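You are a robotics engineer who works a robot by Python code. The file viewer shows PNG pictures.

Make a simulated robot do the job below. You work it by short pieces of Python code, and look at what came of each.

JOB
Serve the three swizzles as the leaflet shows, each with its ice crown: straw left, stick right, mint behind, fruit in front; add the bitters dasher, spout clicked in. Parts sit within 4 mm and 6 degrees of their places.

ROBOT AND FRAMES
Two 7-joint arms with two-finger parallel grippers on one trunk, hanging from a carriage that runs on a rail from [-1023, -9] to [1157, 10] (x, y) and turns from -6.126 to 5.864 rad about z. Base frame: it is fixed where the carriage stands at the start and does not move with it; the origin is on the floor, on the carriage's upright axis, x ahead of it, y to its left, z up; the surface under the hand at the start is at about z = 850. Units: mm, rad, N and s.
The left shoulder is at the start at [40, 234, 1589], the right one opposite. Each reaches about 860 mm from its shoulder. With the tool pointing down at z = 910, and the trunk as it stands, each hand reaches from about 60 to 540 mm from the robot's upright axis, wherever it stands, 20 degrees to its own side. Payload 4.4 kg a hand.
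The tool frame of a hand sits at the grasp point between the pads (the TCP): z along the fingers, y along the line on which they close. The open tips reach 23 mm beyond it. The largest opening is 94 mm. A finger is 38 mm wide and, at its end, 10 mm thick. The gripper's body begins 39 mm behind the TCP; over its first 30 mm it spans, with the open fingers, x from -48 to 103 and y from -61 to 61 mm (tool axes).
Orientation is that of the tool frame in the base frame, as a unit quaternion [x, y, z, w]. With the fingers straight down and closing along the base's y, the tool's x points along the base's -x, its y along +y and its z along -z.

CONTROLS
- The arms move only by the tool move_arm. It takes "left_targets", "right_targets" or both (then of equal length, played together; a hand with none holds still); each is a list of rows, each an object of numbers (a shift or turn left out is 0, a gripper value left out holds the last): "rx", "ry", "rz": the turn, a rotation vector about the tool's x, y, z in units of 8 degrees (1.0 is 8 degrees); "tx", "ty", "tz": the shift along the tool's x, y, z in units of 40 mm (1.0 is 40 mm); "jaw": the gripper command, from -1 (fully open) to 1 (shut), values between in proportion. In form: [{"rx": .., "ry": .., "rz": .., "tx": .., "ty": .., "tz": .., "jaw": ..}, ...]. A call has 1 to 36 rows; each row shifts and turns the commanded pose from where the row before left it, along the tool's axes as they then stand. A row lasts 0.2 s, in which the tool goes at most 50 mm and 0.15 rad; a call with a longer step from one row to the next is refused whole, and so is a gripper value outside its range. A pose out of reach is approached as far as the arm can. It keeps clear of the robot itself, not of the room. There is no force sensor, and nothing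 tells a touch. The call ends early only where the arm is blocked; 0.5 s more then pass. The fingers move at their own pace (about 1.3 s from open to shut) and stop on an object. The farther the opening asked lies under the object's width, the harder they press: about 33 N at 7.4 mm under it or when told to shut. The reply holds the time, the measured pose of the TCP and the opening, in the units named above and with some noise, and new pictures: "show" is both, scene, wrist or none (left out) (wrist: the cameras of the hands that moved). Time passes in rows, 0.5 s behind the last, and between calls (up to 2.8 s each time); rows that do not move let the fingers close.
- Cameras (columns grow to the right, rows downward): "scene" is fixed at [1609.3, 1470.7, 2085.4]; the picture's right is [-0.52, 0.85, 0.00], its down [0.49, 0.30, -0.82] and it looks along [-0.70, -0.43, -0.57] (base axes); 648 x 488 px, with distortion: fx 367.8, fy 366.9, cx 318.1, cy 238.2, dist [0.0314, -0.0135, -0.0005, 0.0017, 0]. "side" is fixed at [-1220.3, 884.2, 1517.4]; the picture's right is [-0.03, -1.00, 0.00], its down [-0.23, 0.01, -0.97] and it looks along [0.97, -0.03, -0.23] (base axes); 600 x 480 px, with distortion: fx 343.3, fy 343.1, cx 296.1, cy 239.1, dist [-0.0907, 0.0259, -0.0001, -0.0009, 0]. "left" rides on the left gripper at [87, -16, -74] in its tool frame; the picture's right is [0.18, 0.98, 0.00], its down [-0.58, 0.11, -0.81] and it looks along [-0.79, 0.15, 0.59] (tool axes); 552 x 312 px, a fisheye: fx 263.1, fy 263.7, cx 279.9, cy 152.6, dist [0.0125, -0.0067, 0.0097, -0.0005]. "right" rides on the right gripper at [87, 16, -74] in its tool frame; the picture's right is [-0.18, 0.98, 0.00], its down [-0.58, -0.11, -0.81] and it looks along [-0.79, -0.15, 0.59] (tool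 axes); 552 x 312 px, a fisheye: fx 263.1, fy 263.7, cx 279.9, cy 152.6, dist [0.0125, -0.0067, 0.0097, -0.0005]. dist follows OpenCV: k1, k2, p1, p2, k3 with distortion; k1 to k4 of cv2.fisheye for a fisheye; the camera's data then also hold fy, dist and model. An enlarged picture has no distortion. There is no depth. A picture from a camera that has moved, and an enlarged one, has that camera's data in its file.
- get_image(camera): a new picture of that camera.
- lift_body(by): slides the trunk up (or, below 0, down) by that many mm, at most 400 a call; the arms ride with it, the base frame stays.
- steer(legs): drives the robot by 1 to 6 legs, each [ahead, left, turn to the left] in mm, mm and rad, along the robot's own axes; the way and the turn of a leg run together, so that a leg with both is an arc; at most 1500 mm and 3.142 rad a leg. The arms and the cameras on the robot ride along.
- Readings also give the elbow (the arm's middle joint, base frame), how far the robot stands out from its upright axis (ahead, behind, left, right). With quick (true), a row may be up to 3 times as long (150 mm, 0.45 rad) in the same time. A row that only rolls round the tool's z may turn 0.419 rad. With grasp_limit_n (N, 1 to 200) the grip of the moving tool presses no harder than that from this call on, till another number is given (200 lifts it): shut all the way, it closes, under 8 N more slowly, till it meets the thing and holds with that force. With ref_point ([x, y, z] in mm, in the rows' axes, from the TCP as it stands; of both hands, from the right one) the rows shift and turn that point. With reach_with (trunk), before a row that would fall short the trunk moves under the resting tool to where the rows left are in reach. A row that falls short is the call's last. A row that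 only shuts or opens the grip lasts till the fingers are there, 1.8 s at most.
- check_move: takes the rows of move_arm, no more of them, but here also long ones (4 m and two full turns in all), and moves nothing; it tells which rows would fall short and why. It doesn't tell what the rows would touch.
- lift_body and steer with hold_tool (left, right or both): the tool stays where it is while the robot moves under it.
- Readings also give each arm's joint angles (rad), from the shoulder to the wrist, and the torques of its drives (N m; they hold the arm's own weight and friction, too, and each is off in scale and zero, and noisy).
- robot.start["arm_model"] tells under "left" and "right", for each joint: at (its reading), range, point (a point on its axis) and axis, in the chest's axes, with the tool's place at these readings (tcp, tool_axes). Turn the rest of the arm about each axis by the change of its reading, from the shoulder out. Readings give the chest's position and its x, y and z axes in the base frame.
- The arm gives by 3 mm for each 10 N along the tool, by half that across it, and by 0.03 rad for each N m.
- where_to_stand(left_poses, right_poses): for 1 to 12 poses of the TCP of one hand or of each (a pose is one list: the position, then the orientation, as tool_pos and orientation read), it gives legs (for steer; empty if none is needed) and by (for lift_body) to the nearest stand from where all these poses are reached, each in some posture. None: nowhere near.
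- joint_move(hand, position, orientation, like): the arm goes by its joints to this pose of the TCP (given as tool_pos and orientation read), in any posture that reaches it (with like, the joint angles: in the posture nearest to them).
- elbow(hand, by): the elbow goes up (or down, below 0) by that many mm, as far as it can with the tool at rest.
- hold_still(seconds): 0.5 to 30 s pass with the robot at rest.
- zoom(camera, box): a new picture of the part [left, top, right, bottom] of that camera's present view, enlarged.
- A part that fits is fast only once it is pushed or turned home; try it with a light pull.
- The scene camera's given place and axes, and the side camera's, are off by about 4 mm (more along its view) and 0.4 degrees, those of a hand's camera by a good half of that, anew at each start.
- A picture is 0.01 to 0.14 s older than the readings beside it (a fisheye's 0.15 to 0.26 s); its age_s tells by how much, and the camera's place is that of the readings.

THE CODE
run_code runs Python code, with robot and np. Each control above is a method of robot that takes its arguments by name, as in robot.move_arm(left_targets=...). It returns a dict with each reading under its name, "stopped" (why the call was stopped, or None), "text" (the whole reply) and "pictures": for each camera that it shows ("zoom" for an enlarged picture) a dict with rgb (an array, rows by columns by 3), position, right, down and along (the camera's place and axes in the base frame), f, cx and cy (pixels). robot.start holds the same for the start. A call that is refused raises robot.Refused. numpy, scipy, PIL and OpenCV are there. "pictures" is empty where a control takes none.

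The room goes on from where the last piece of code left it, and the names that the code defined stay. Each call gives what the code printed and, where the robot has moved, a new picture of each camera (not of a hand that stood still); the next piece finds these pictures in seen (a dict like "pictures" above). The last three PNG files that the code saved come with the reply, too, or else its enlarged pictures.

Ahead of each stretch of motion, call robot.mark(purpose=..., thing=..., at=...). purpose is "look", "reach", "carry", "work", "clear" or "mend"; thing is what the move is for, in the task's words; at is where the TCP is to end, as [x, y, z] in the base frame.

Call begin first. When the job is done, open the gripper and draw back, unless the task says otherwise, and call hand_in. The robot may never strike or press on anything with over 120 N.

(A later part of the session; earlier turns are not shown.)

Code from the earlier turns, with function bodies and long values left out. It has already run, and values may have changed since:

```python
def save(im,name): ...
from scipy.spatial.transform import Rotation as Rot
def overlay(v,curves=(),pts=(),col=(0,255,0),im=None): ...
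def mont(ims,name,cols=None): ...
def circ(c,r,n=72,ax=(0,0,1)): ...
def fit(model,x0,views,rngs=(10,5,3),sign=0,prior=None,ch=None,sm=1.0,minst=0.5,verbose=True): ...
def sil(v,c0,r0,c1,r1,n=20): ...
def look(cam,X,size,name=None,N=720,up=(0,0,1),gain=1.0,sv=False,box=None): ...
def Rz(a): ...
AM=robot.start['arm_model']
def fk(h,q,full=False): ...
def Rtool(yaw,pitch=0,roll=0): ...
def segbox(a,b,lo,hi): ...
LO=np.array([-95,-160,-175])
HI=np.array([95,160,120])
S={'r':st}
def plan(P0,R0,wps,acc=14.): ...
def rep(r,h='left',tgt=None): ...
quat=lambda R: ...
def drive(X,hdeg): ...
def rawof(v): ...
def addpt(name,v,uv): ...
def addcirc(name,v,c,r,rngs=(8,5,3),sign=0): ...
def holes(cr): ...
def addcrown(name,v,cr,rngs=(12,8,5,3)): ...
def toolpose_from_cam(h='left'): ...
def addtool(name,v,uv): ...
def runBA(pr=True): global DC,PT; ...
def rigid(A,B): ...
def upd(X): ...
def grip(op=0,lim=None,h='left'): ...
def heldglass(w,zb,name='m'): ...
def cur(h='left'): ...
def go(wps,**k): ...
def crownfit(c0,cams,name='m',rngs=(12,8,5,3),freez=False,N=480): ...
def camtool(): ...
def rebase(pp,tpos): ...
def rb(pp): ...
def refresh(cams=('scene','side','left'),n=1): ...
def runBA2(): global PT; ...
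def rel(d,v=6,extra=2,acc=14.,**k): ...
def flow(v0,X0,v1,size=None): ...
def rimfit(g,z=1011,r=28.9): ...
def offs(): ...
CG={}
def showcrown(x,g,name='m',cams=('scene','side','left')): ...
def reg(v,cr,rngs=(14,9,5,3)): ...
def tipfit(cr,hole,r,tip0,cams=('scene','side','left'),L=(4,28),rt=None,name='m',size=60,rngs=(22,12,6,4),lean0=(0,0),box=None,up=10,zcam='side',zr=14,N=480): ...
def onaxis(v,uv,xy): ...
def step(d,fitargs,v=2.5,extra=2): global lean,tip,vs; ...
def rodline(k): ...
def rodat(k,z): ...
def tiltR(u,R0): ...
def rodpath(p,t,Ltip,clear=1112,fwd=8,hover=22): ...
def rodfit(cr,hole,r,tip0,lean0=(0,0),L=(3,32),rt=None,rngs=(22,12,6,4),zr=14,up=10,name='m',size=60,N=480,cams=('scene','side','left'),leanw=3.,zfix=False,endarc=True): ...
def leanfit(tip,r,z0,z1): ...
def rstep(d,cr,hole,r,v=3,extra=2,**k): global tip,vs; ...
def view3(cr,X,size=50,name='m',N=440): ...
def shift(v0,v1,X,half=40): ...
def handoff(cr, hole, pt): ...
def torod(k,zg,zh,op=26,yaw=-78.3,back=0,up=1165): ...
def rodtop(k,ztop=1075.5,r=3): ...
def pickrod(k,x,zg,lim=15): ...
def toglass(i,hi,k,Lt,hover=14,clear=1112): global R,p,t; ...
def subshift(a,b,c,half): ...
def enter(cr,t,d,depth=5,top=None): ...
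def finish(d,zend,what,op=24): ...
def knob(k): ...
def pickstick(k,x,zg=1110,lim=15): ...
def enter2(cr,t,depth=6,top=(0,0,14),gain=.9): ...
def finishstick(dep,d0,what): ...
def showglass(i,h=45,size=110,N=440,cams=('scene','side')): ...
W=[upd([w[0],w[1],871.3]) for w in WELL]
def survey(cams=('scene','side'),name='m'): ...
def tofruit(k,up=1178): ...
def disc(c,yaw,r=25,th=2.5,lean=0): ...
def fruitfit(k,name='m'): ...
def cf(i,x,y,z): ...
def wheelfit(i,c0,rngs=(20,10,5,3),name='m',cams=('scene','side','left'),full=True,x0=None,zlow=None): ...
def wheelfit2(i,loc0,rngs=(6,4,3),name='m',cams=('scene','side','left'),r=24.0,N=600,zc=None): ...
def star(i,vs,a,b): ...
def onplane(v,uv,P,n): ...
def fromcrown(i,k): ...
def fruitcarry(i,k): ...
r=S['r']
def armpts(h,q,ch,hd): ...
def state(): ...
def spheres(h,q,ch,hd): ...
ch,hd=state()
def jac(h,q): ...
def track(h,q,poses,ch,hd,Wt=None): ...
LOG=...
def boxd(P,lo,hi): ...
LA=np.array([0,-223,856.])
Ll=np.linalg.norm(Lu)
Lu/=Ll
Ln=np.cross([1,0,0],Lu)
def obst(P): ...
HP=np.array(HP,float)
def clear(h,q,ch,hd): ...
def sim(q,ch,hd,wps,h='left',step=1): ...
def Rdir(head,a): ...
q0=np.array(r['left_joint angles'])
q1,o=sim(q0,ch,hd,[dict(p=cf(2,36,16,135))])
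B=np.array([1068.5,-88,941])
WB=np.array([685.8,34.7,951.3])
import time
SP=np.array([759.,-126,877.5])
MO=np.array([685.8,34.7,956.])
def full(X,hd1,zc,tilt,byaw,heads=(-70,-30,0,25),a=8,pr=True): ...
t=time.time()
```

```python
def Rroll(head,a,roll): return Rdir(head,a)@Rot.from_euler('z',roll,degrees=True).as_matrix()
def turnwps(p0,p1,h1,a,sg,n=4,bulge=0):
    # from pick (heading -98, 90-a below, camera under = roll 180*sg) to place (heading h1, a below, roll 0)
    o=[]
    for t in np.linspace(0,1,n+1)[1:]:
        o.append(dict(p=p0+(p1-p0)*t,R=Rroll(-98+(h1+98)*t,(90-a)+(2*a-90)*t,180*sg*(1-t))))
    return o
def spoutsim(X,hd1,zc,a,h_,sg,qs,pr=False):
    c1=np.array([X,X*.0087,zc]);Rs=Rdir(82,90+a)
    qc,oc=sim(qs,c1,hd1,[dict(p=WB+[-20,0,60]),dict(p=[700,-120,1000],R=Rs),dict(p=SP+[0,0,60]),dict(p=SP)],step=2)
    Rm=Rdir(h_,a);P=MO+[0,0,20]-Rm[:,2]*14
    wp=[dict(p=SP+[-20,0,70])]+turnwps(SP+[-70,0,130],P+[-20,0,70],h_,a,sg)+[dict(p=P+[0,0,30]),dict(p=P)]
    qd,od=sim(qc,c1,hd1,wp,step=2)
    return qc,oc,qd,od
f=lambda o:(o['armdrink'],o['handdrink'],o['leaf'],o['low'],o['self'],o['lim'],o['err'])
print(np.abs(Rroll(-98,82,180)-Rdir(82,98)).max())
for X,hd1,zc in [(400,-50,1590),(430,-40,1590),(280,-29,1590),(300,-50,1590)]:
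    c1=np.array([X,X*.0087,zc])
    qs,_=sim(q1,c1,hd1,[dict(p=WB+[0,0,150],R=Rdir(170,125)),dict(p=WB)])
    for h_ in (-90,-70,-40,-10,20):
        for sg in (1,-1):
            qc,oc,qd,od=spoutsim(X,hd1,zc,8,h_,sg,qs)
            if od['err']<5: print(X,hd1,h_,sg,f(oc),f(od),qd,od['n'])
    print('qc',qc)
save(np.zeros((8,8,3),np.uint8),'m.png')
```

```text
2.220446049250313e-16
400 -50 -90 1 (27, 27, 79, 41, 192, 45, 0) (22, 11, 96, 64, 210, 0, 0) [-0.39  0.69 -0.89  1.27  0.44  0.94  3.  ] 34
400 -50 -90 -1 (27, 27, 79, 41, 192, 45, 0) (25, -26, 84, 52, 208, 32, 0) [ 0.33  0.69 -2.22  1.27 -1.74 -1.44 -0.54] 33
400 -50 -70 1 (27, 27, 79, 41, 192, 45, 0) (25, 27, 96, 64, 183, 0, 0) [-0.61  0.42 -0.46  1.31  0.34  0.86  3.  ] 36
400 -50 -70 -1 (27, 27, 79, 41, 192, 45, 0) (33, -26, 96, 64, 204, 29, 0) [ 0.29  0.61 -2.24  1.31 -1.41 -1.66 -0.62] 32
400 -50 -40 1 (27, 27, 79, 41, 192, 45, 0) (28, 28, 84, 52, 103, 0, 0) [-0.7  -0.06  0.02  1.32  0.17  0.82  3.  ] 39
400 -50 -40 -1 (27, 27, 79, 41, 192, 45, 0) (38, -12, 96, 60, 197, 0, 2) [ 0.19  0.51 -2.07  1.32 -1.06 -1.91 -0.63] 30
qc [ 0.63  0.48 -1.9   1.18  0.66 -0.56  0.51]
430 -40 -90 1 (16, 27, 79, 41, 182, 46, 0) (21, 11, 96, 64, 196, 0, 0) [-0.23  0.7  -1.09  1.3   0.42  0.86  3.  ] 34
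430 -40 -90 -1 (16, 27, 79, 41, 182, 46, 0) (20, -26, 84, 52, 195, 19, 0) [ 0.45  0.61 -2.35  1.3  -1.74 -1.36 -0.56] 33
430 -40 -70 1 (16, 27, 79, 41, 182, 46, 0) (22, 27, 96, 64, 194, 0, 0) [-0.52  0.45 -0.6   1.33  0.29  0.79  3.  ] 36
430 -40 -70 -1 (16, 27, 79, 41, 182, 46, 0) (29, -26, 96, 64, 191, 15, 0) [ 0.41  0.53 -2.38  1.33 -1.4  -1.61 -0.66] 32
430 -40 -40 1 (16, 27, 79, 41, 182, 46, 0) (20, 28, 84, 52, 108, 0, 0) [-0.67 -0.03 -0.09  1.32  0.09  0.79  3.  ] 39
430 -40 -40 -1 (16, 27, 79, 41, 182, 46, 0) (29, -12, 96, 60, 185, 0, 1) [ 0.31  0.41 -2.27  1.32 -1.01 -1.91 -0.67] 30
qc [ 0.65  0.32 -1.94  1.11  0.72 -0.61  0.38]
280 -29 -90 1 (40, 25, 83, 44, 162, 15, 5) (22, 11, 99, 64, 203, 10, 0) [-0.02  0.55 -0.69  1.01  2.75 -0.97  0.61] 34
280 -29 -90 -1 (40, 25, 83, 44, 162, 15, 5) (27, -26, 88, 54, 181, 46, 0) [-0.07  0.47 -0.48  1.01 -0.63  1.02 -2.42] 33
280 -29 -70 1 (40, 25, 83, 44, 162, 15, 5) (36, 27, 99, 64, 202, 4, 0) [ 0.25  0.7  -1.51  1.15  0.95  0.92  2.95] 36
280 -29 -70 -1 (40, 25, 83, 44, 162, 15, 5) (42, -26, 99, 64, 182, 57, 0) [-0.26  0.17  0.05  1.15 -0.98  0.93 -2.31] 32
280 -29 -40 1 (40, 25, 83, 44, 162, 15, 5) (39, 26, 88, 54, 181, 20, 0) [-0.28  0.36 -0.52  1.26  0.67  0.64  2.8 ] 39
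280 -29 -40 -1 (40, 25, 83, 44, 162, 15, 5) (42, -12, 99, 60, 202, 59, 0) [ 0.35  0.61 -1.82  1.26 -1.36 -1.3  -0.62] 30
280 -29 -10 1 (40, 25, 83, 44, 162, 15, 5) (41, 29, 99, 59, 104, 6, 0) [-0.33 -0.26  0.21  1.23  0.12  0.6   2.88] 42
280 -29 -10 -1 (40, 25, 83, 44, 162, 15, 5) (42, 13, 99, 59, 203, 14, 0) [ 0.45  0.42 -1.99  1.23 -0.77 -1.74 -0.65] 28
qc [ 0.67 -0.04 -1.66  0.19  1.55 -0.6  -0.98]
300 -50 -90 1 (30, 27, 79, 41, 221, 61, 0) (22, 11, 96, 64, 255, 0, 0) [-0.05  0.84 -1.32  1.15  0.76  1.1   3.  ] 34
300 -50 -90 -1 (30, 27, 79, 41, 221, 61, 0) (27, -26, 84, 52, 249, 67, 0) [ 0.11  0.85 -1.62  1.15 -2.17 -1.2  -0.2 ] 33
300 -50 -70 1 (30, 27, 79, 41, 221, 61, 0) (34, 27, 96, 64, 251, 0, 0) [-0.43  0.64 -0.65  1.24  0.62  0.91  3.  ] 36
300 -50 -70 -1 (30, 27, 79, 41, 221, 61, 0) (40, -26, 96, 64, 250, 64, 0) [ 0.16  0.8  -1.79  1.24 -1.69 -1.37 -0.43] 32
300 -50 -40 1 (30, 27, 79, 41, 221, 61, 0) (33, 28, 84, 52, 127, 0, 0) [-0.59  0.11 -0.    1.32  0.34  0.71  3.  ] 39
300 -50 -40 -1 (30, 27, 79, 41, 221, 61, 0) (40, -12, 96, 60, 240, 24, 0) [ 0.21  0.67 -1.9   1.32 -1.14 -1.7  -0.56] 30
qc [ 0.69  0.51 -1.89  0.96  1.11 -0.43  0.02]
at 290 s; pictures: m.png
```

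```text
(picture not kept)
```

```python
def full2(X,hd1,zc,tilt,byaw,heads=(-80,-65,-50),a=8):
    c1=np.array([X,X*.0087,zc]);Rb=Rdir(byaw+180,90+tilt)
    qa,oa=sim(q1,c1,hd1,[dict(p=B+[-70,0,130],R=Rb),dict(p=B+[-40,0,50]),dict(p=B)],step=2)
    qb,ob=sim(qa,c1,hd1,[dict(p=B+[0,0,110]),dict(p=[700,-85,1050]),dict(p=WB+[0,0,45])],step=2)
    qb,ob2=sim(qb,c1,hd1,[dict(p=WB)])
    Rs=Rdir(82,90+a)
    qc,oc=sim(qb,c1,hd1,[dict(p=WB+[-40,0,50]),dict(p=[660,-120,1000],R=Rs),dict(p=SP+[0,0,60]),dict(p=SP)],step=2)
    s=f'{X} {hd1} {zc} t{tilt} y{byaw} pick{f(oa)} carry{f(ob)} well{f(ob2)} spout{f(oc)} {qc}'
    for h_ in heads:
        Rm=Rdir(h_,a);P=MO+[0,0,20]-Rm[:,2]*14
        wp=[dict(p=SP+[-10,0,50])]+turnwps(SP+[-110,0,110],P+[-60,-10,60],h_,a,-1)+[dict(p=P+[0,0,35]),dict(p=P)]
        qd,od=sim(qc,c1,hd1,wp,step=2)
        s+=f'\n      {h_}:{f(od)} n{od["n"]} {qd}'
    print(s)
print('armdrink,handdrink,leaf,low,self,lim,err')
for X,hd1,zc,tilt,by in [(380,-52,1590,35,-10),(350,-55,1590,40,-10),(330,-58,1590,45,-15),(350,-50,1590,45,-15),(370,-60,1590,35,-15),(320,-55,1560,45,-15)]:
    full2(X,hd1,zc,tilt,by)
save(np.zeros((8,8,3),np.uint8),'m.png')
```

```text
armdrink,handdrink,leaf,low,self,lim,err
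380 -52 1590 t35 y-10 pick(39, 92, 126, 74, 256, 60, 0) carry(44, 43, 132, 85, 180, 39, 0) well(72, 43, 238, 58, 217, 54, 0) spout(26, 27, 79, 41, 194, 47, 0) [ 0.6   0.53 -1.83  1.17  0.69 -0.54  0.44]
      -80:(28, 5, 84, 52, 209, 38, 0) n33 [ 0.27  0.69 -2.17  1.28 -1.59 -1.54 -0.55]
      -65:(30, 11, 96, 64, 206, 25, 0) n32 [ 0.25  0.63 -2.17  1.31 -1.36 -1.7  -0.59]
      -50:(28, 21, 84, 52, 203, 4, 0) n31 [ 0.24  0.56 -2.15  1.32 -1.13 -1.86 -0.6 ]
350 -55 1590 t40 y-10 pick(36, 85, 125, 64, 256, 61, 0) carry(39, 48, 130, 75, 191, 39, 0) well(79, 48, 236, 48, 228, 53, 0) spout(29, 27, 79, 41, 205, 45, 0) [ 0.6   0.59 -1.83  1.15  0.75 -0.49  0.4 ]
      -80:(32, 5, 84, 52, 222, 49, 0) n33 [ 0.2   0.76 -2.03  1.25 -1.65 -1.51 -0.49]
      -65:(34, 11, 96, 64, 218, 30, 0) n32 [ 0.18  0.7  -2.04  1.29 -1.41 -1.66 -0.55]
      -50:(32, 21, 84, 52, 215, 10, 0) n31 [ 0.18  0.63 -2.04  1.32 -1.17 -1.81 -0.56]
330 -58 1590 t45 y-15 pick(25, 69, 127, 54, 258, 53, 0) carry(30, 46, 132, 65, 202, 43, 0) well(87, 53, 239, 38, 239, 54, 0) spout(32, 27, 79, 41, 214, 50, 0) [ 0.58  0.64 -1.8   1.14  0.78 -0.45  0.37]
      -80:(35, 5, 84, 52, 232, 51, 0) n33 [ 0.12  0.79 -1.91  1.22 -1.69 -1.5  -0.45]
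      -65:(37, 11, 96, 64, 228, 33, 0) n32 [ 0.11  0.74 -1.93  1.27 -1.45 -1.63 -0.51]
      -50:(35, 21, 84, 52, 225, 13, 0) n31 [ 0.11  0.68 -1.93  1.31 -1.21 -1.78 -0.54]
350 -50 1590 t45 y-15 pick(19, 68, 127, 54, 235, 47, 0) carry(26, 46, 132, 65, 193, 45, 0) well(95, 53, 239, 38, 230, 57, 0) spout(23, 27, 79, 41, 204, 52, 0) [ 0.62  0.51 -1.81  1.09  0.83 -0.52  0.25]
      -80:(26, 5, 84, 52, 219, 54, 0) n33 [ 0.24  0.76 -2.01  1.26 -1.72 -1.41 -0.48]
      -65:(30, 11, 96, 64, 216, 40, 0) n32 [ 0.23  0.7  -2.03  1.3  -1.47 -1.56 -0.56]
      -50:(26, 21, 84, 52, 213, 19, 0) n31 [ 0.22  0.63 -2.03  1.32 -1.23 -1.73 -0.59]
370 -60 1590 t35 y-15 pick(46, 84, 130, 73, 283, 64, 0) carry(51, 41, 136, 81, 185, 43, 0) well(65, 42, 242, 58, 224, 57, 0) spout(33, 27, 79, 41, 201, 51, 0) [ 0.53  0.65 -1.76  1.23  0.59 -0.52  0.57]
      -80:(34, 5, 84, 52, 217, 38, 0) n33 [ 0.14  0.72 -2.06  1.25 -1.58 -1.62 -0.54]
      -65:(34, 11, 96, 64, 214, 18, 0) n32 [ 0.12  0.66 -2.05  1.28 -1.35 -1.76 -0.56]
      -50:(33, 21, 84, 52, 212, 0, 0) n31 [ 0.11  0.6  -2.02  1.3  -1.13 -1.9  -0.56]
320 -55 1560 t45 y-15 pick(15, 69, 127, 54, 268, 60, 0) carry(19, 46, 132, 65, 185, 41, 0) well(89, 53, 239, 38, 226, 52, 0) spout(20, 27, 79, 41, 198, 47, 0) [ 0.62  0.68 -1.74  1.24  0.81 -0.55  0.28]
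      -80:(24, 5, 84, 52, 218, 54, 0) n33 [ 0.17  0.89 -1.89  1.38 -1.75 -1.41 -0.49]
      -65:(28, 11, 96, 64, 214, 41, 0) n32 [ 0.16  0.83 -1.92  1.42 -1.5  -1.56 -0.58]
      -50:(24, 21, 84, 52, 209, 19, 0) n31 [ 0.17  0.76 -1.93  1.46 -1.27 -1.73 -0.62]
at 290 s; pictures: m.png
```

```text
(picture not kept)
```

```python
def bottle_curves(x,v,zb=851.3):
    c=lambda z:[x[0],x[1],zb+z]
    return sil(v,c(6),19,c(44),19)+sil(v,c(68),9.5,c(92),9.5)+[circ(c(94.5),9.5),circ(c(94.5),5.3)]
def botfit(x0,cams,zb=851.3,name='m',rngs=(8,5,3),size=140,N=600):
    vs=[look(c,[x0[0],x0[1],zb+50],size,N=N,gain=1.5) for c in cams]
    x=fit(lambda x,v:bottle_curves(x,v,zb+x[2]),[x0[0],x0[1],0],vs,rngs=rngs)
    mont([overlay(v,bottle_curves(x,v,zb+x[2])) for v in vs],name);return x,vs
xb,vs=botfit([1068.5,-88],('scene','left'),name='b')
p,R=cur()
r=go([dict(p=p+Rz(CG[2][3])@[2,0,32],v=12,b=4),dict(p=cf(2,36,15,130),v=25)],extra=0)
```

```text
fit [1068.61  -86.74    0.23] medres 0.57
7 rows t=292.2 stopped=None p=[ 806.2   76.1 1167.2] op=13.0 q=[0.562, 0.965, -1.018, 1.857, 0.984, -1.408, 1.503] el=[694.5, 375.3, 1397.8] chest=[281.8, 1.4, 1589.8]
   err mm [ 0.31  0.33 -0.2 ] deg [ 0.01 -0.11 -0.  ]
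at 292 s; pictures: scene, left, side, b.png
```

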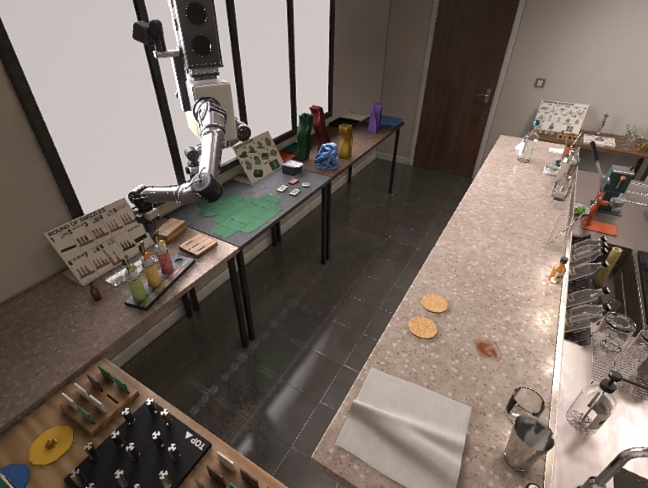

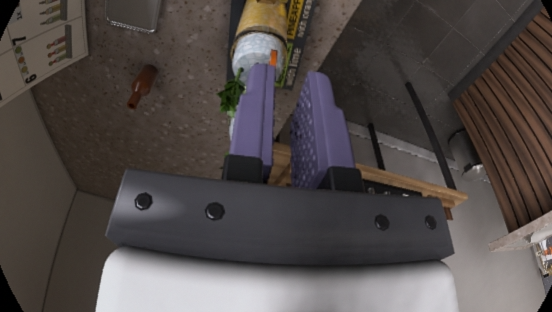

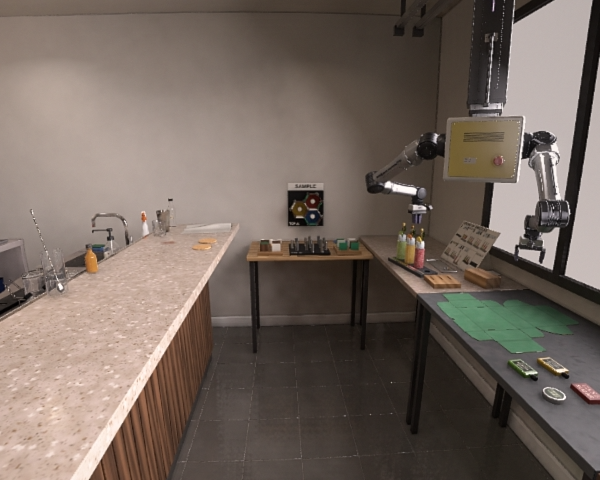

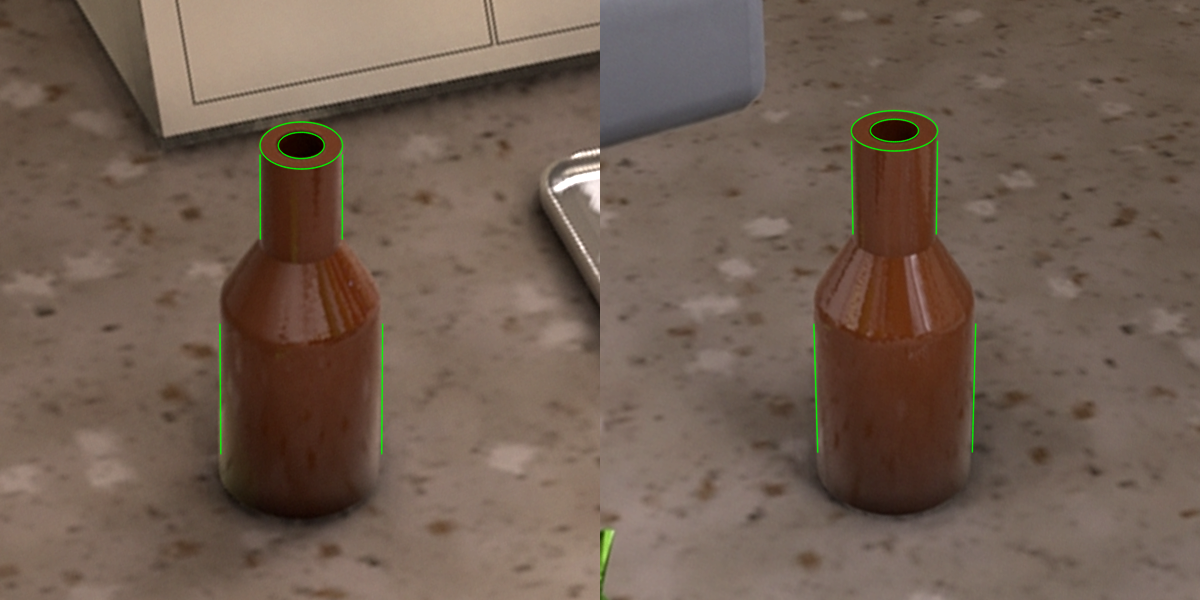

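```python
refresh();survey(name='s')
ims=[]
for i in range(3): ims+=showglass(i,h=25,size=150,N=500)
mont([ims[0],ims[2],ims[4],ims[1],ims[3],ims[5]],'m',3)
B=np.array([xb[0],xb[1],950.]);Rb=Rdir(168,125)
robot.mark(purpose='reach',thing='bitters dasher bottle',at=B.tolist())
leg=drive(360,-57);print(leg)
r=robot.steer(legs=[leg]);rep(r);S['tgt']=None
print(r['stopped'],r['right_tool_pos'],state())
```

```text
fit [ 969.04  100.18 1037.83   13.13] medres 0.33
0 glass-well [0.61 2.12] crown-well [-0.37  1.16] crown-glass [-0.97 -0.96] z 1037.8 yaw 0.4
fit [ 869.89   77.52 1037.63   12.46] medres 0.33
1 glass-well [-1.59  0.67] crown-well [-1.84  0.65] crown-glass [-0.25 -0.01] z 1037.6 yaw -0.3
fit [ 773.47   53.12 1037.36   13.09] medres 0.23
2 glass-well [-0.9  -1.02] crown-well [-0.62 -1.62] crown-glass [ 0.28 -0.59] z 1037.4 yaw 0.3
[56.47690810078042, 55.22873924692934, -0.48551498658551084]
t=294.1 stopped=None p=[ 857.4 -176.1 1165.9] op=13.0 q=[0.562, 0.963, -1.018, 1.855, 0.983, -1.408, 1.503] el=[899.3, 140.6, 1398.3] chest=[358.7, 2.2, 1589.3]
None [194.9, -213.7, 1086.3] (array([ 358.7,    2.2, 1589.3]), np.float64(-56.85026276162726))
at 294 s; pictures: scene, right, left, side, m.png
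```

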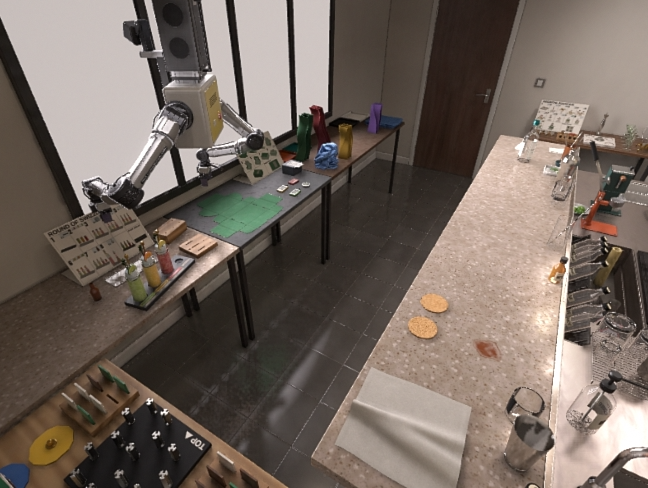

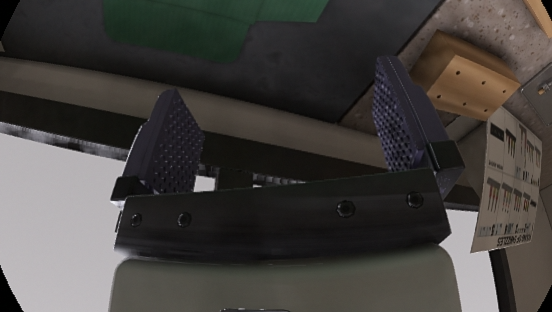

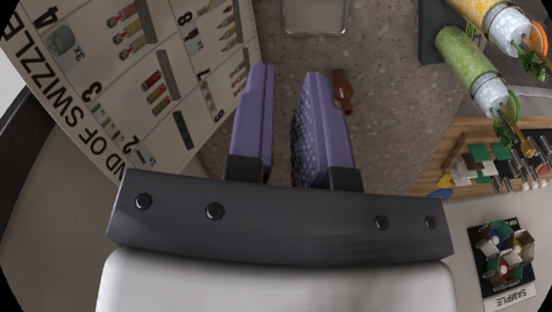

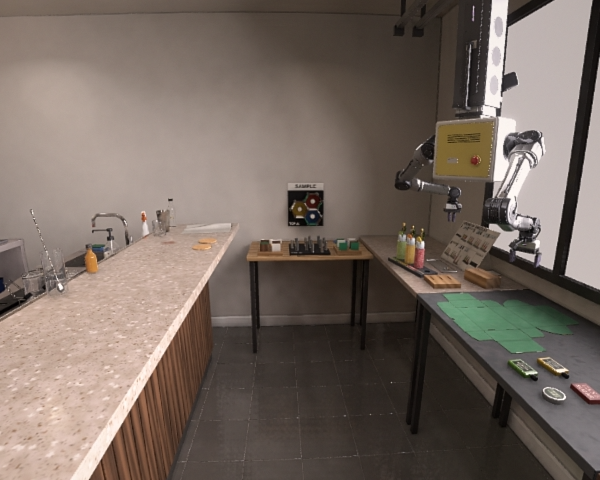

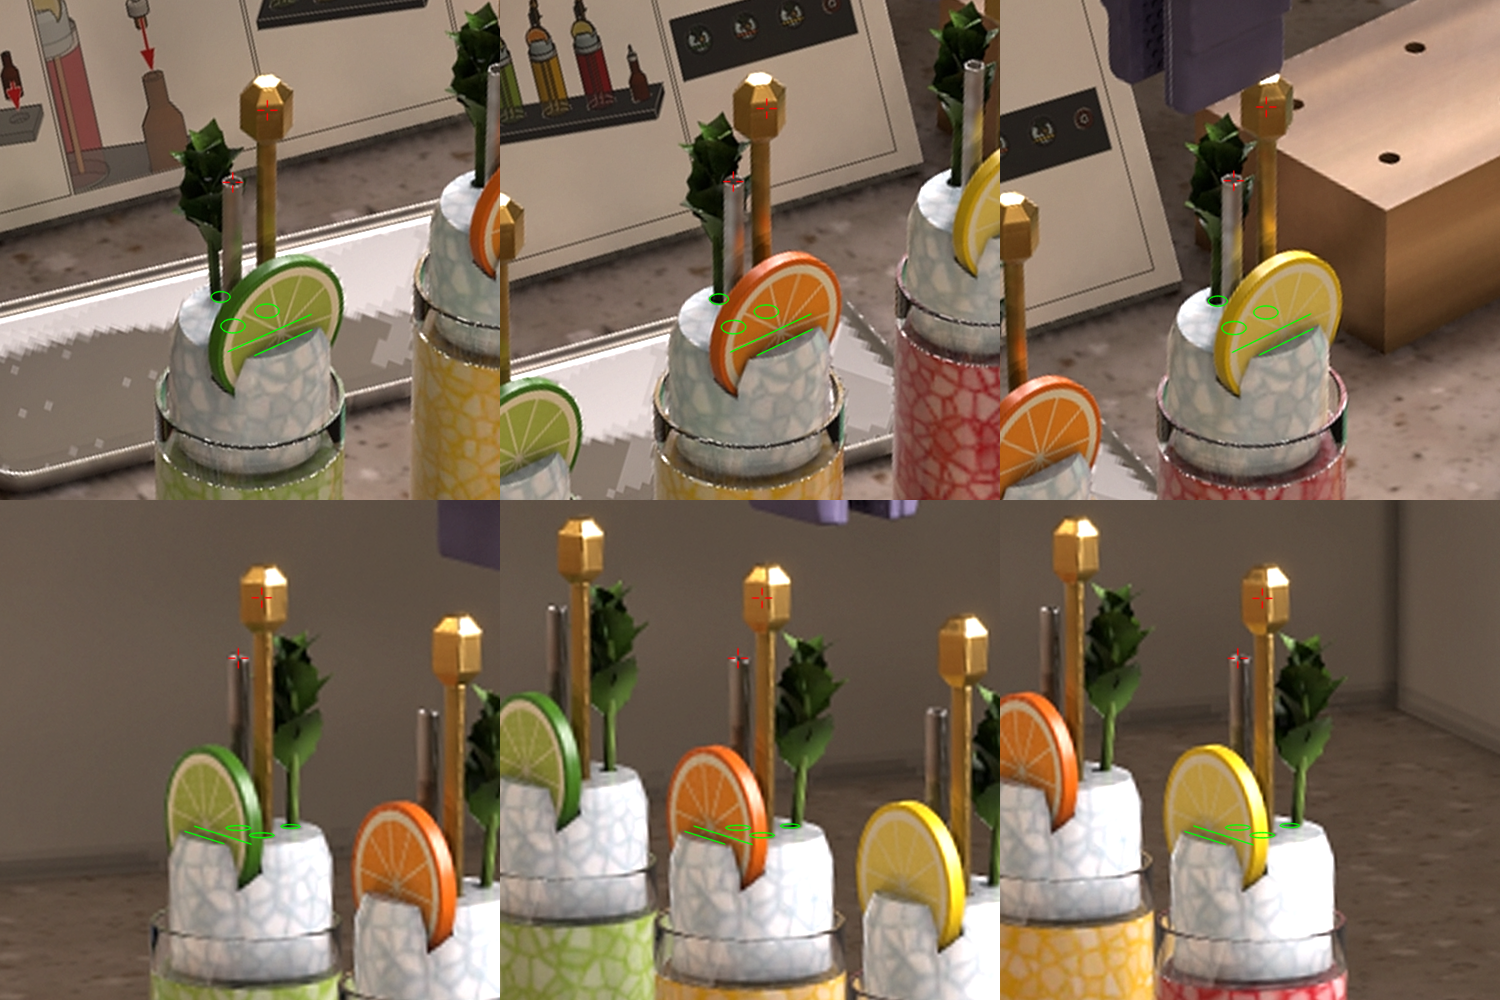

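```python
CG[2]=np.array([773.5,53.1,1037.4,13.0])
def qnow(h='left'): return np.array(S['r'][h+'_joint angles'])
def gosafe(wp,minarm=15,minhand=8,**k):
    ch,hd=state();q,o=sim(qnow(),ch,hd,wp);print('sim',o,q)
    assert o['armdrink']>=minarm and o['handdrink']>=minhand and o['leaf']>25 and o['err']<3,o
    return go(wp,**k)
pre=B-Rb[:,2]*58
r=gosafe([dict(p=B+[-85,0,120],R=Rb,op=50,b=40),dict(p=pre,v=30)],extra=2)
refresh()
xb2,vs=botfit(xb,('scene','left'),name='m')
xl,_=botfit(xb,('left',),name=None if False else 'b')
```

```text
sim {'leaf': 163, 'win': 193, 'low': 121, 'armdrink': 54, 'handdrink': 81, 'self': 289, 'lim': 62, 'err': 0, 'n': 10} [ 0.36  0.9  -1.09  1.23  0.19 -0.76  1.73]
12 rows t=296.7 stopped=None p=[1036.3  -80.3  999.3] op=49.9 q=[0.353, 0.897, -1.077, 1.227, 0.187, -0.766, 1.726] el=[865.1, 164.2, 1357.1] chest=[358.9, 2.3, 1589.2]
   err mm [ 0.23 -0.47  1.79] deg [-0.03 -0.23  0.2 ]
fit [1068.38  -87.29   -0.24] medres 0.6
fit [1069.11  -87.2    -0.64] medres 0.47
at 297 s; pictures: scene, left, side, m.png, b.png
```

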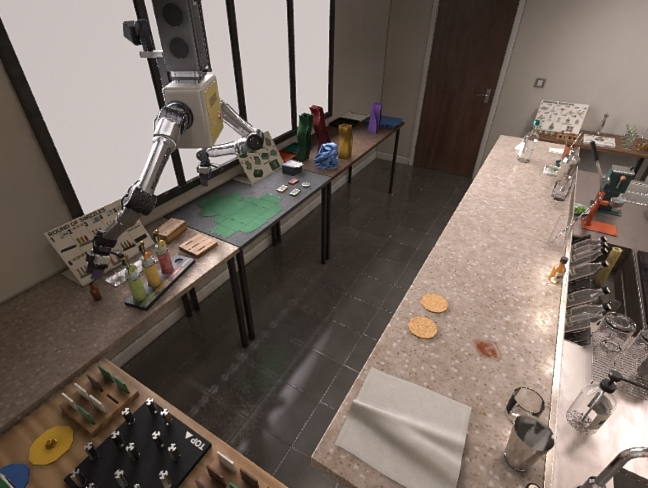

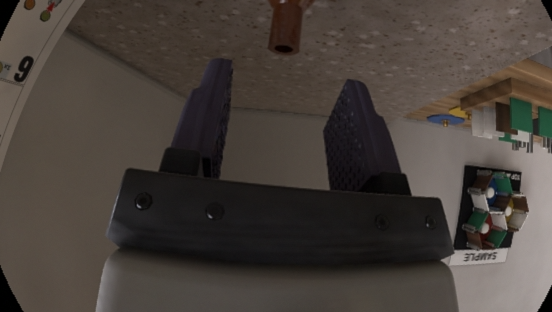

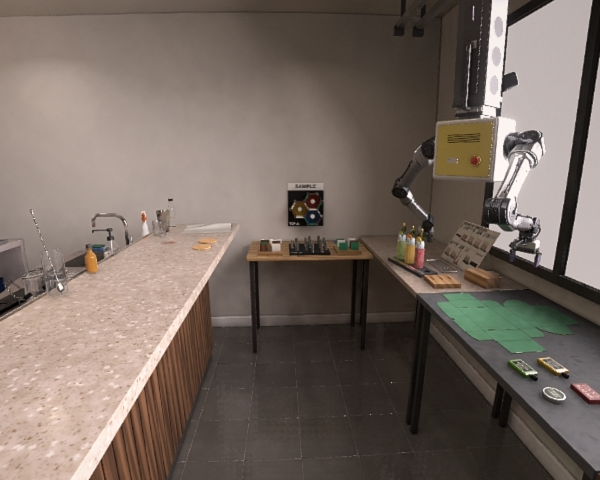

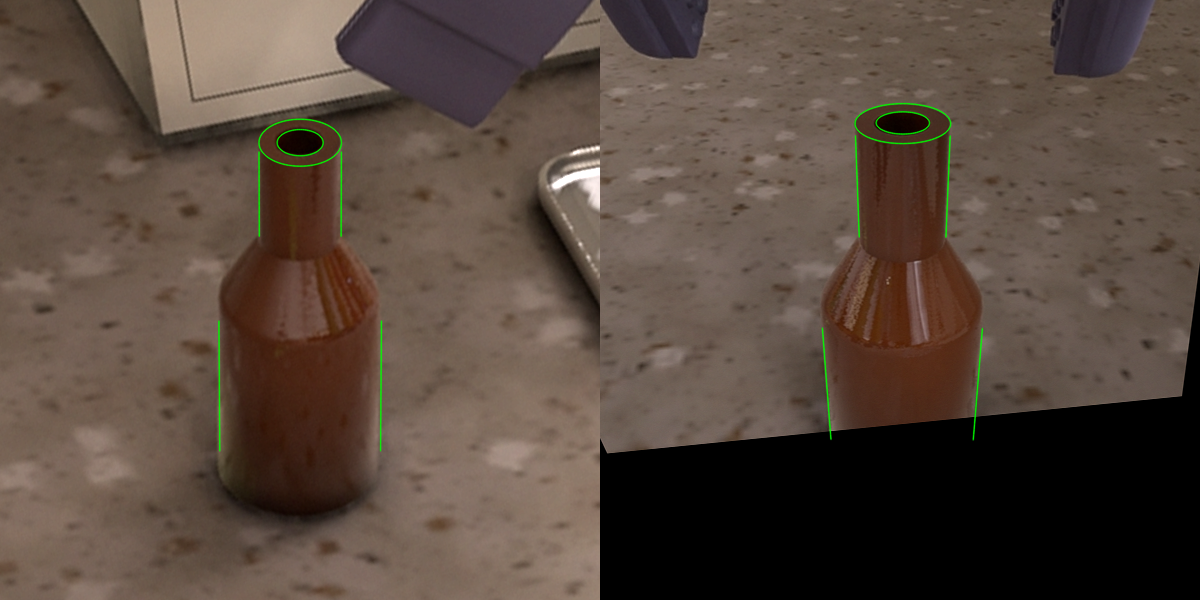

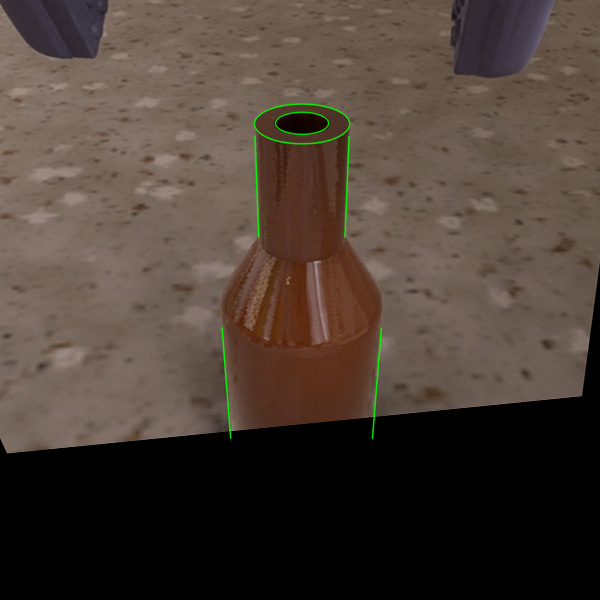

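```python
B=np.array([1068.8,-87.2,950.])
r=gosafe([dict(p=B-Rb[:,2]*25,v=16,b=5),dict(p=B,v=10)],extra=1)
r=grip(0,lim=20)
refresh()
xb3,vs=botfit(xb2,('scene','left'),name='m')
```

```text
sim {'leaf': 133, 'win': 284, 'low': 83, 'armdrink': 47, 'handdrink': 83, 'self': 276, 'lim': 79, 'err': 0, 'n': 6} [ 0.43  0.73 -1.1   0.83  0.22 -0.55  1.63]
7 rows t=298.3 stopped=None p=[1069.   -86.8  949.2] op=49.9 q=[0.426, 0.723, -1.087, 0.82, 0.215, -0.546, 1.623] el=[843.0, 106.1, 1323.4] chest=[358.9, 2.4, 1589.2]
   err mm [ 0.2  0.4 -0.8] deg [-0.03 -0.23  0.2 ]
t=300.4 stopped=None p=[1068.9  -87.4  949.3] op=17.8 q=[0.426, 0.724, -1.087, 0.822, 0.218, -0.546, 1.621] el=[843.0, 106.1, 1323.4] chest=[358.8, 2.4, 1589.2]
fit [1068.62  -87.05   -0.81] medres 0.38
at 300 s; pictures: scene, left, side, m.png
```

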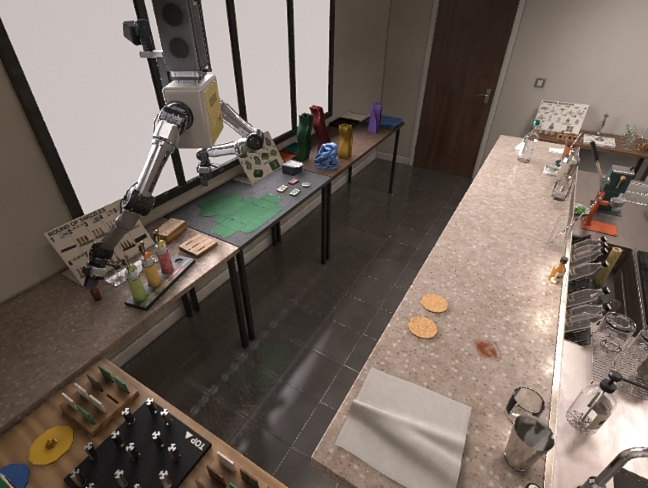

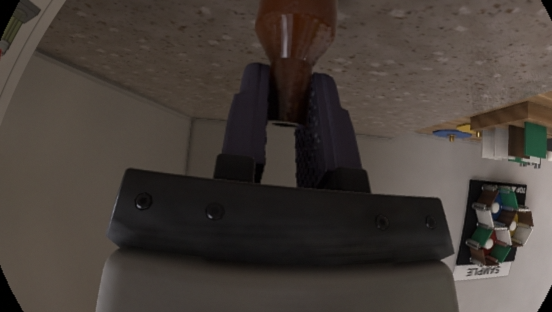

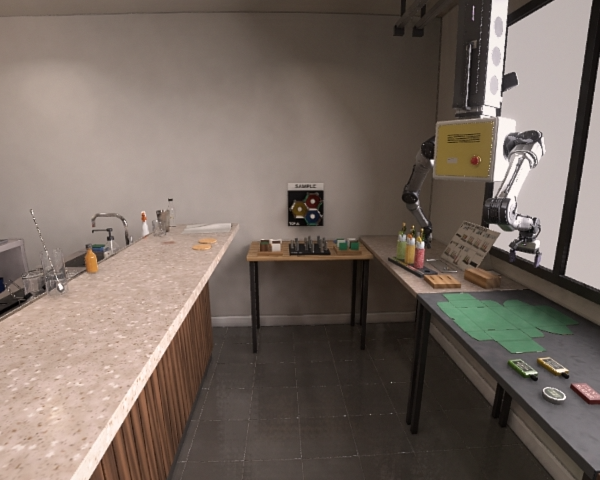

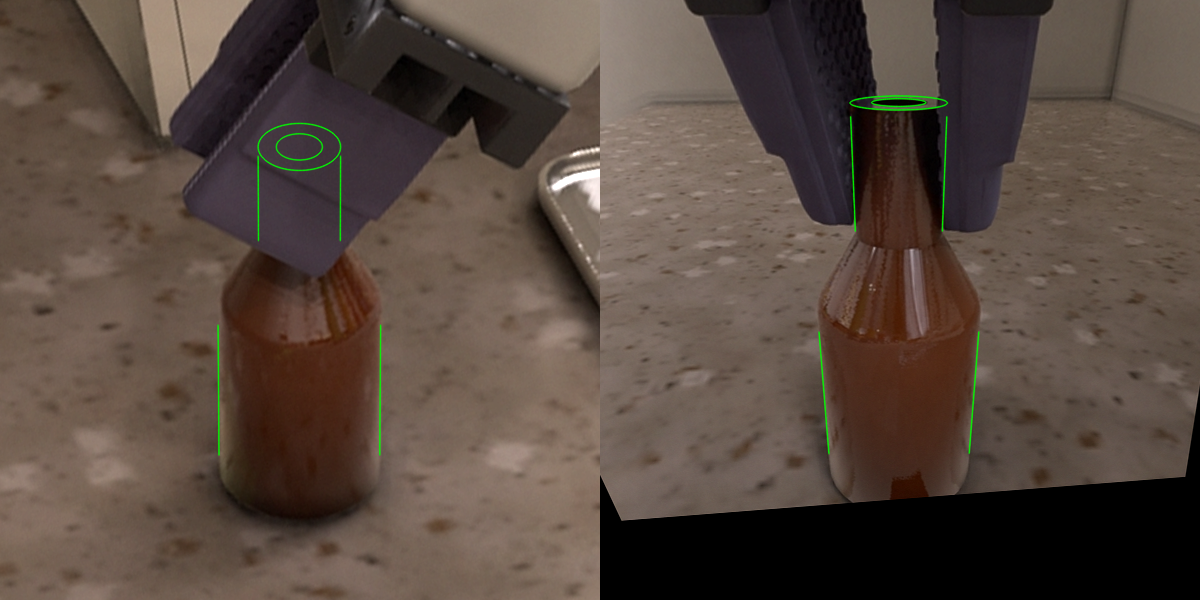

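```python
vw=[look(c,[685.8,34.7,871.3],80,N=560,gain=1.8) for c in ('scene','side')]
w=fit(lambda x,v:[circ([x[0],x[1],x[2]],x[3])],[685.8,34.7,871.3,21.3],vw,rngs=(8,5,3))
mont([overlay(v,[circ(w[:3],w[3])]) for v in vw],'w')
assert np.linalg.norm(w[:2]-[685.8,34.7])<3
p,R=cur();off=p-np.array([xb3[0],xb3[1],851.3]);print(off)
WB=np.r_[w[:2],861.3]+off
robot.mark(purpose='carry',thing='bitters dasher bottle into the BITTERS well',at=WB.tolist())
r=gosafe([dict(p=p+[0,0,20],v=12,b=6),dict(p=p+[-25,0,115],b=50),dict(p=[690,-80,1055],b=60),dict(p=WB+[0,0,55],b=15),dict(p=WB+[0,0,19],v=12)],extra=2)
refresh()
xb4,vs=botfit(np.r_[w[:2]],('scene','side','left'),zb=880.3,name='m',rngs=(14,8,5,3))
```

```text
fit [686.01  35.36 871.85  21.2 ] medres 0.32
[ 0.28 -0.35 98.  ]
sim {'leaf': 138, 'win': 283, 'low': 85, 'armdrink': 51, 'handdrink': 42, 'self': 182, 'lim': 42, 'err': 0, 'n': 20} [-0.1   0.79 -1.3   1.82 -0.42 -1.4   2.3 ]
22 rows t=305.0 stopped=None p=[687.2  35.8 978.1] op=17.8 q=[-0.089, 0.798, -1.318, 1.819, -0.412, -1.401, 2.313] el=[771.5, 246.8, 1305.4] chest=[358.8, 2.3, 1589.2]
   err mm [ 0.91  0.78 -0.2 ] deg [-0.02 -0.12  0.2 ]
fit [686.52  36.43  -1.  ] medres 0.37
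at 305 s; pictures: scene, left, side, w.png, m.png
```

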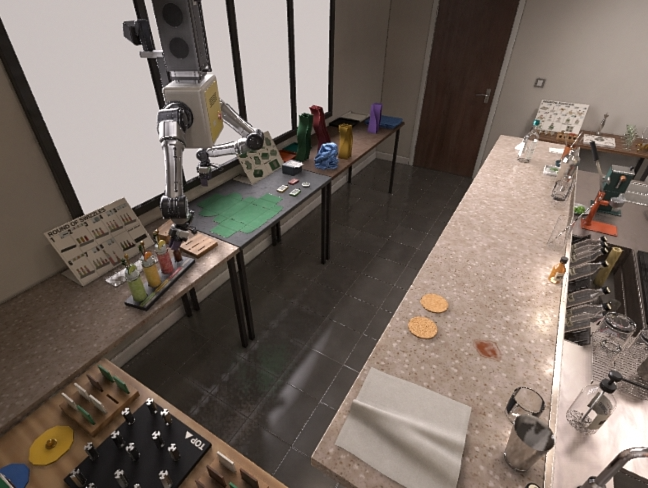

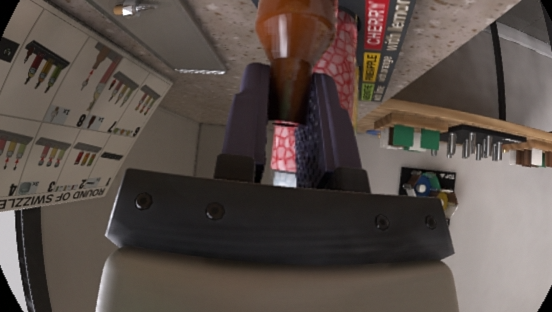

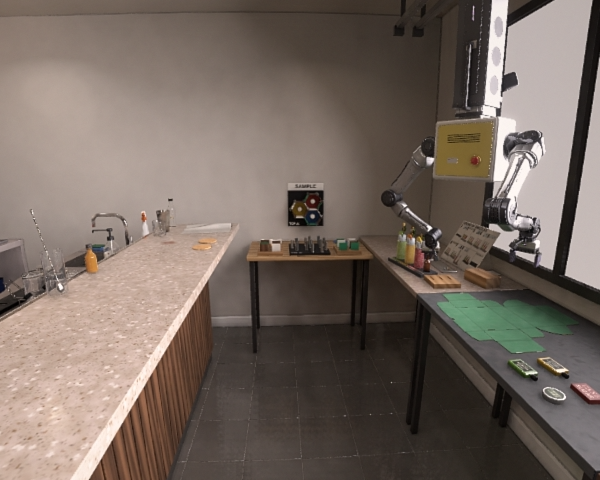

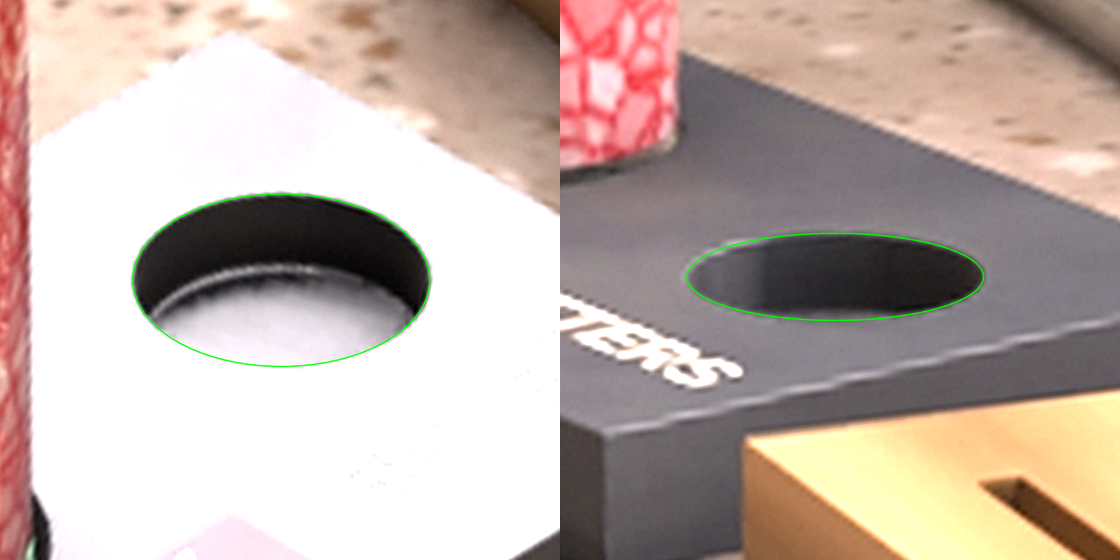

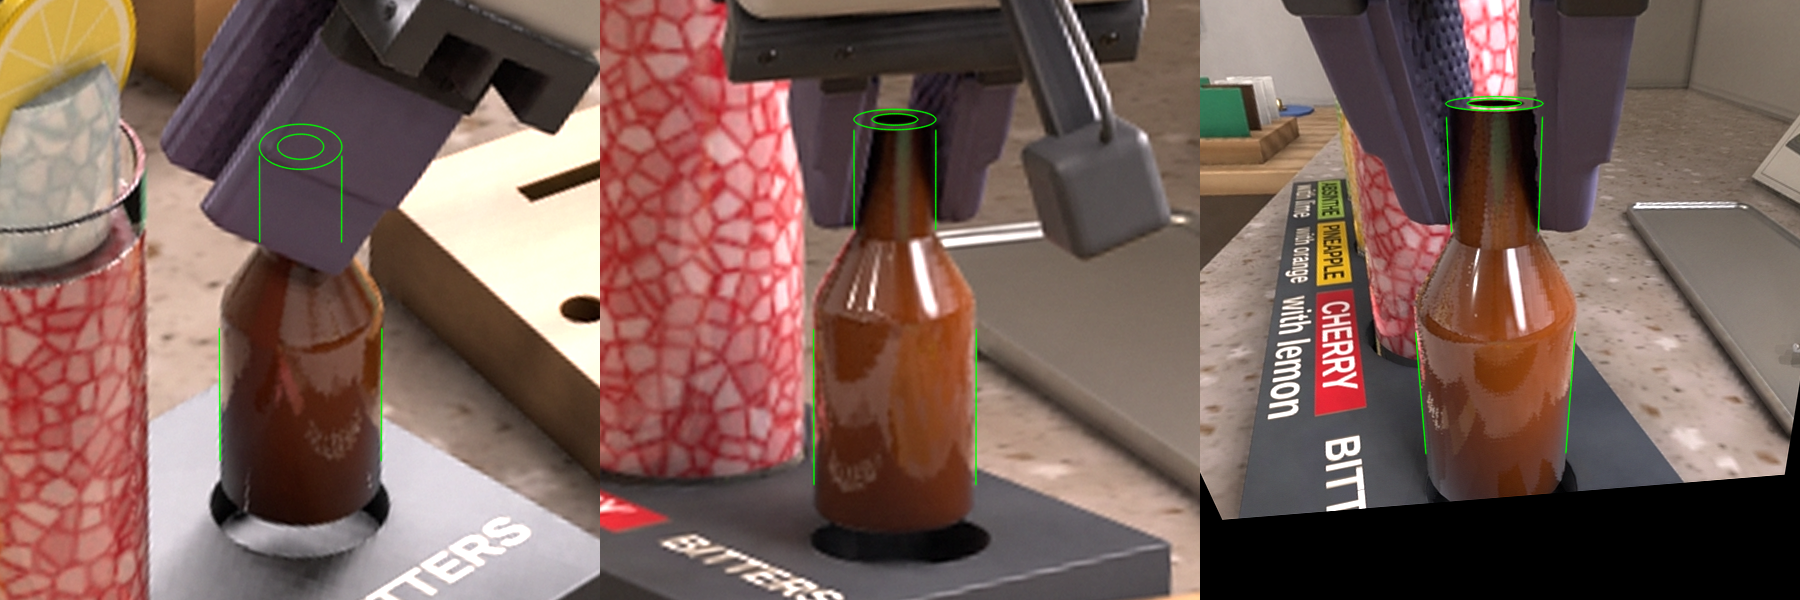

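```python
v=vw[0];hdg=np.degrees(np.arctan2(*(v['position']-w[:3])[1::-1]))
fl=fit(lambda x,v:[np.array([[w[0]+w[3]*np.cos(a),w[1]+w[3]*np.sin(a),x[0]] for a in np.radians(hdg+180+np.linspace(-50,50,30))])],[860.],[v],rngs=(10,5,3));print(fl)
r=rel([[-0.4,-1.0,-4],[-0.4,-1.0,-19.8]],v=5)
refresh()
xb5,vs=botfit(xb4,('scene','side','left'),zb=860,name='m',rngs=(10,5,3))
```

```text
fit [859.33] medres 0.4
[859.33]
7 rows t=306.5 stopped=None p=[686.1  35.  960. ] op=17.8 q=[-0.089, 0.759, -1.314, 1.742, -0.422, -1.365, 2.323] el=[765.4, 239.7, 1300.5] chest=[359.1, 2.4, 1589.3]
   err mm [-0.7  0.2  1.7] deg [ 0.01 -0.12  0.09]
fit [685.17  35.62   0.56] medres 0.41
at 307 s; pictures: scene, left, side, m.png
```

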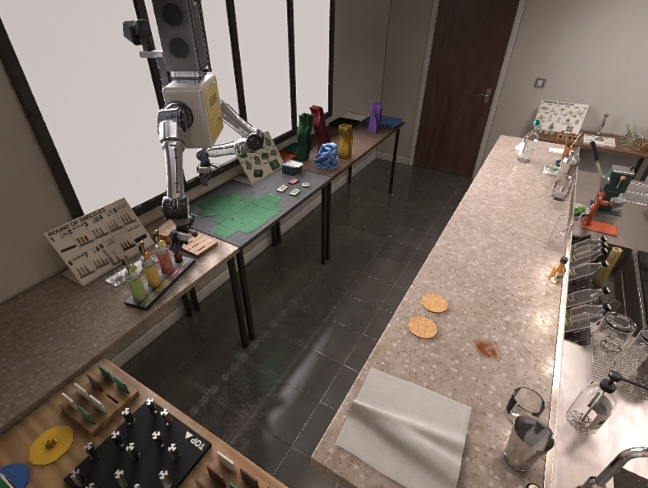

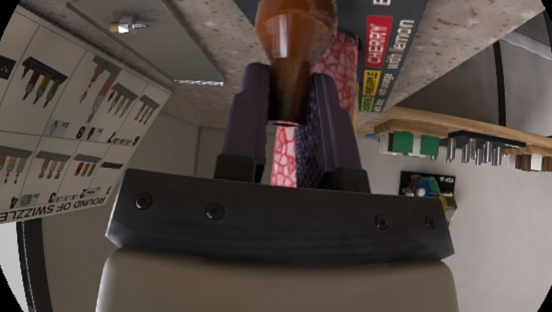

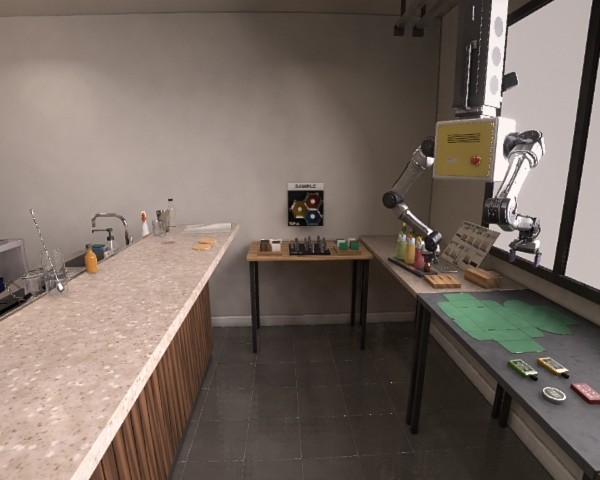

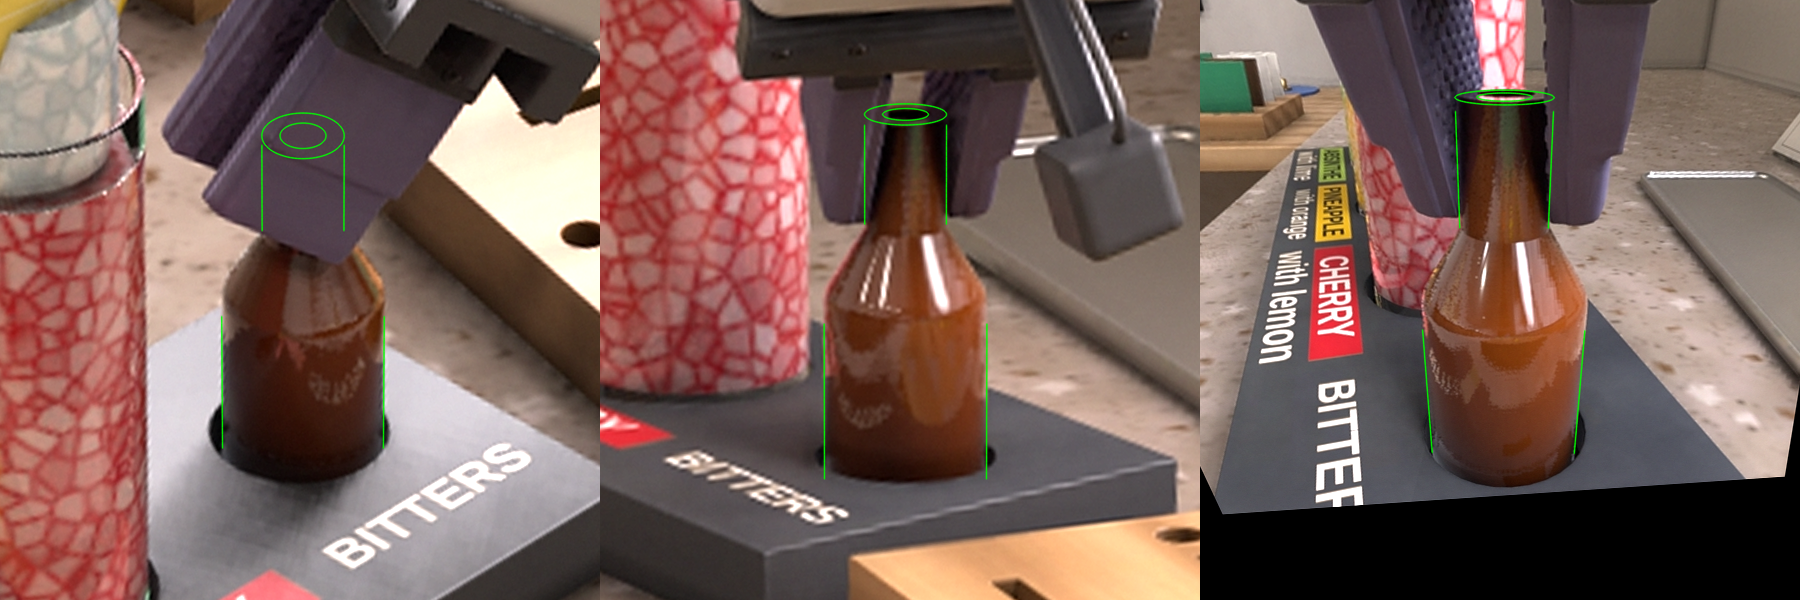

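```python
p,R=cur()
robot.mark(purpose='clear',thing='bitters dasher bottle',at=(p-Rb[:,2]*60).tolist())
r=grip(40)
refresh()
xb6,vs=botfit(xb5,('scene','side','left'),zb=860,name='b',rngs=(8,5,3))
vsp=[look(c,[759,-120,862],70,N=700,gain=1.3) for c in ('side','left')]
mont([v['rgb'] for v in vsp],'m')
```

```text
t=307.5 stopped=None p=[686.1  33.3 958.2] op=40.2 q=[-0.089, 0.757, -1.314, 1.738, -0.422, -1.363, 2.325] el=[765.4, 239.7, 1300.5] chest=[358.9, 2.3, 1589.2]
fit [685.1   35.53   0.54] medres 0.41
at 308 s; pictures: scene, left, side, b.png, m.png
```

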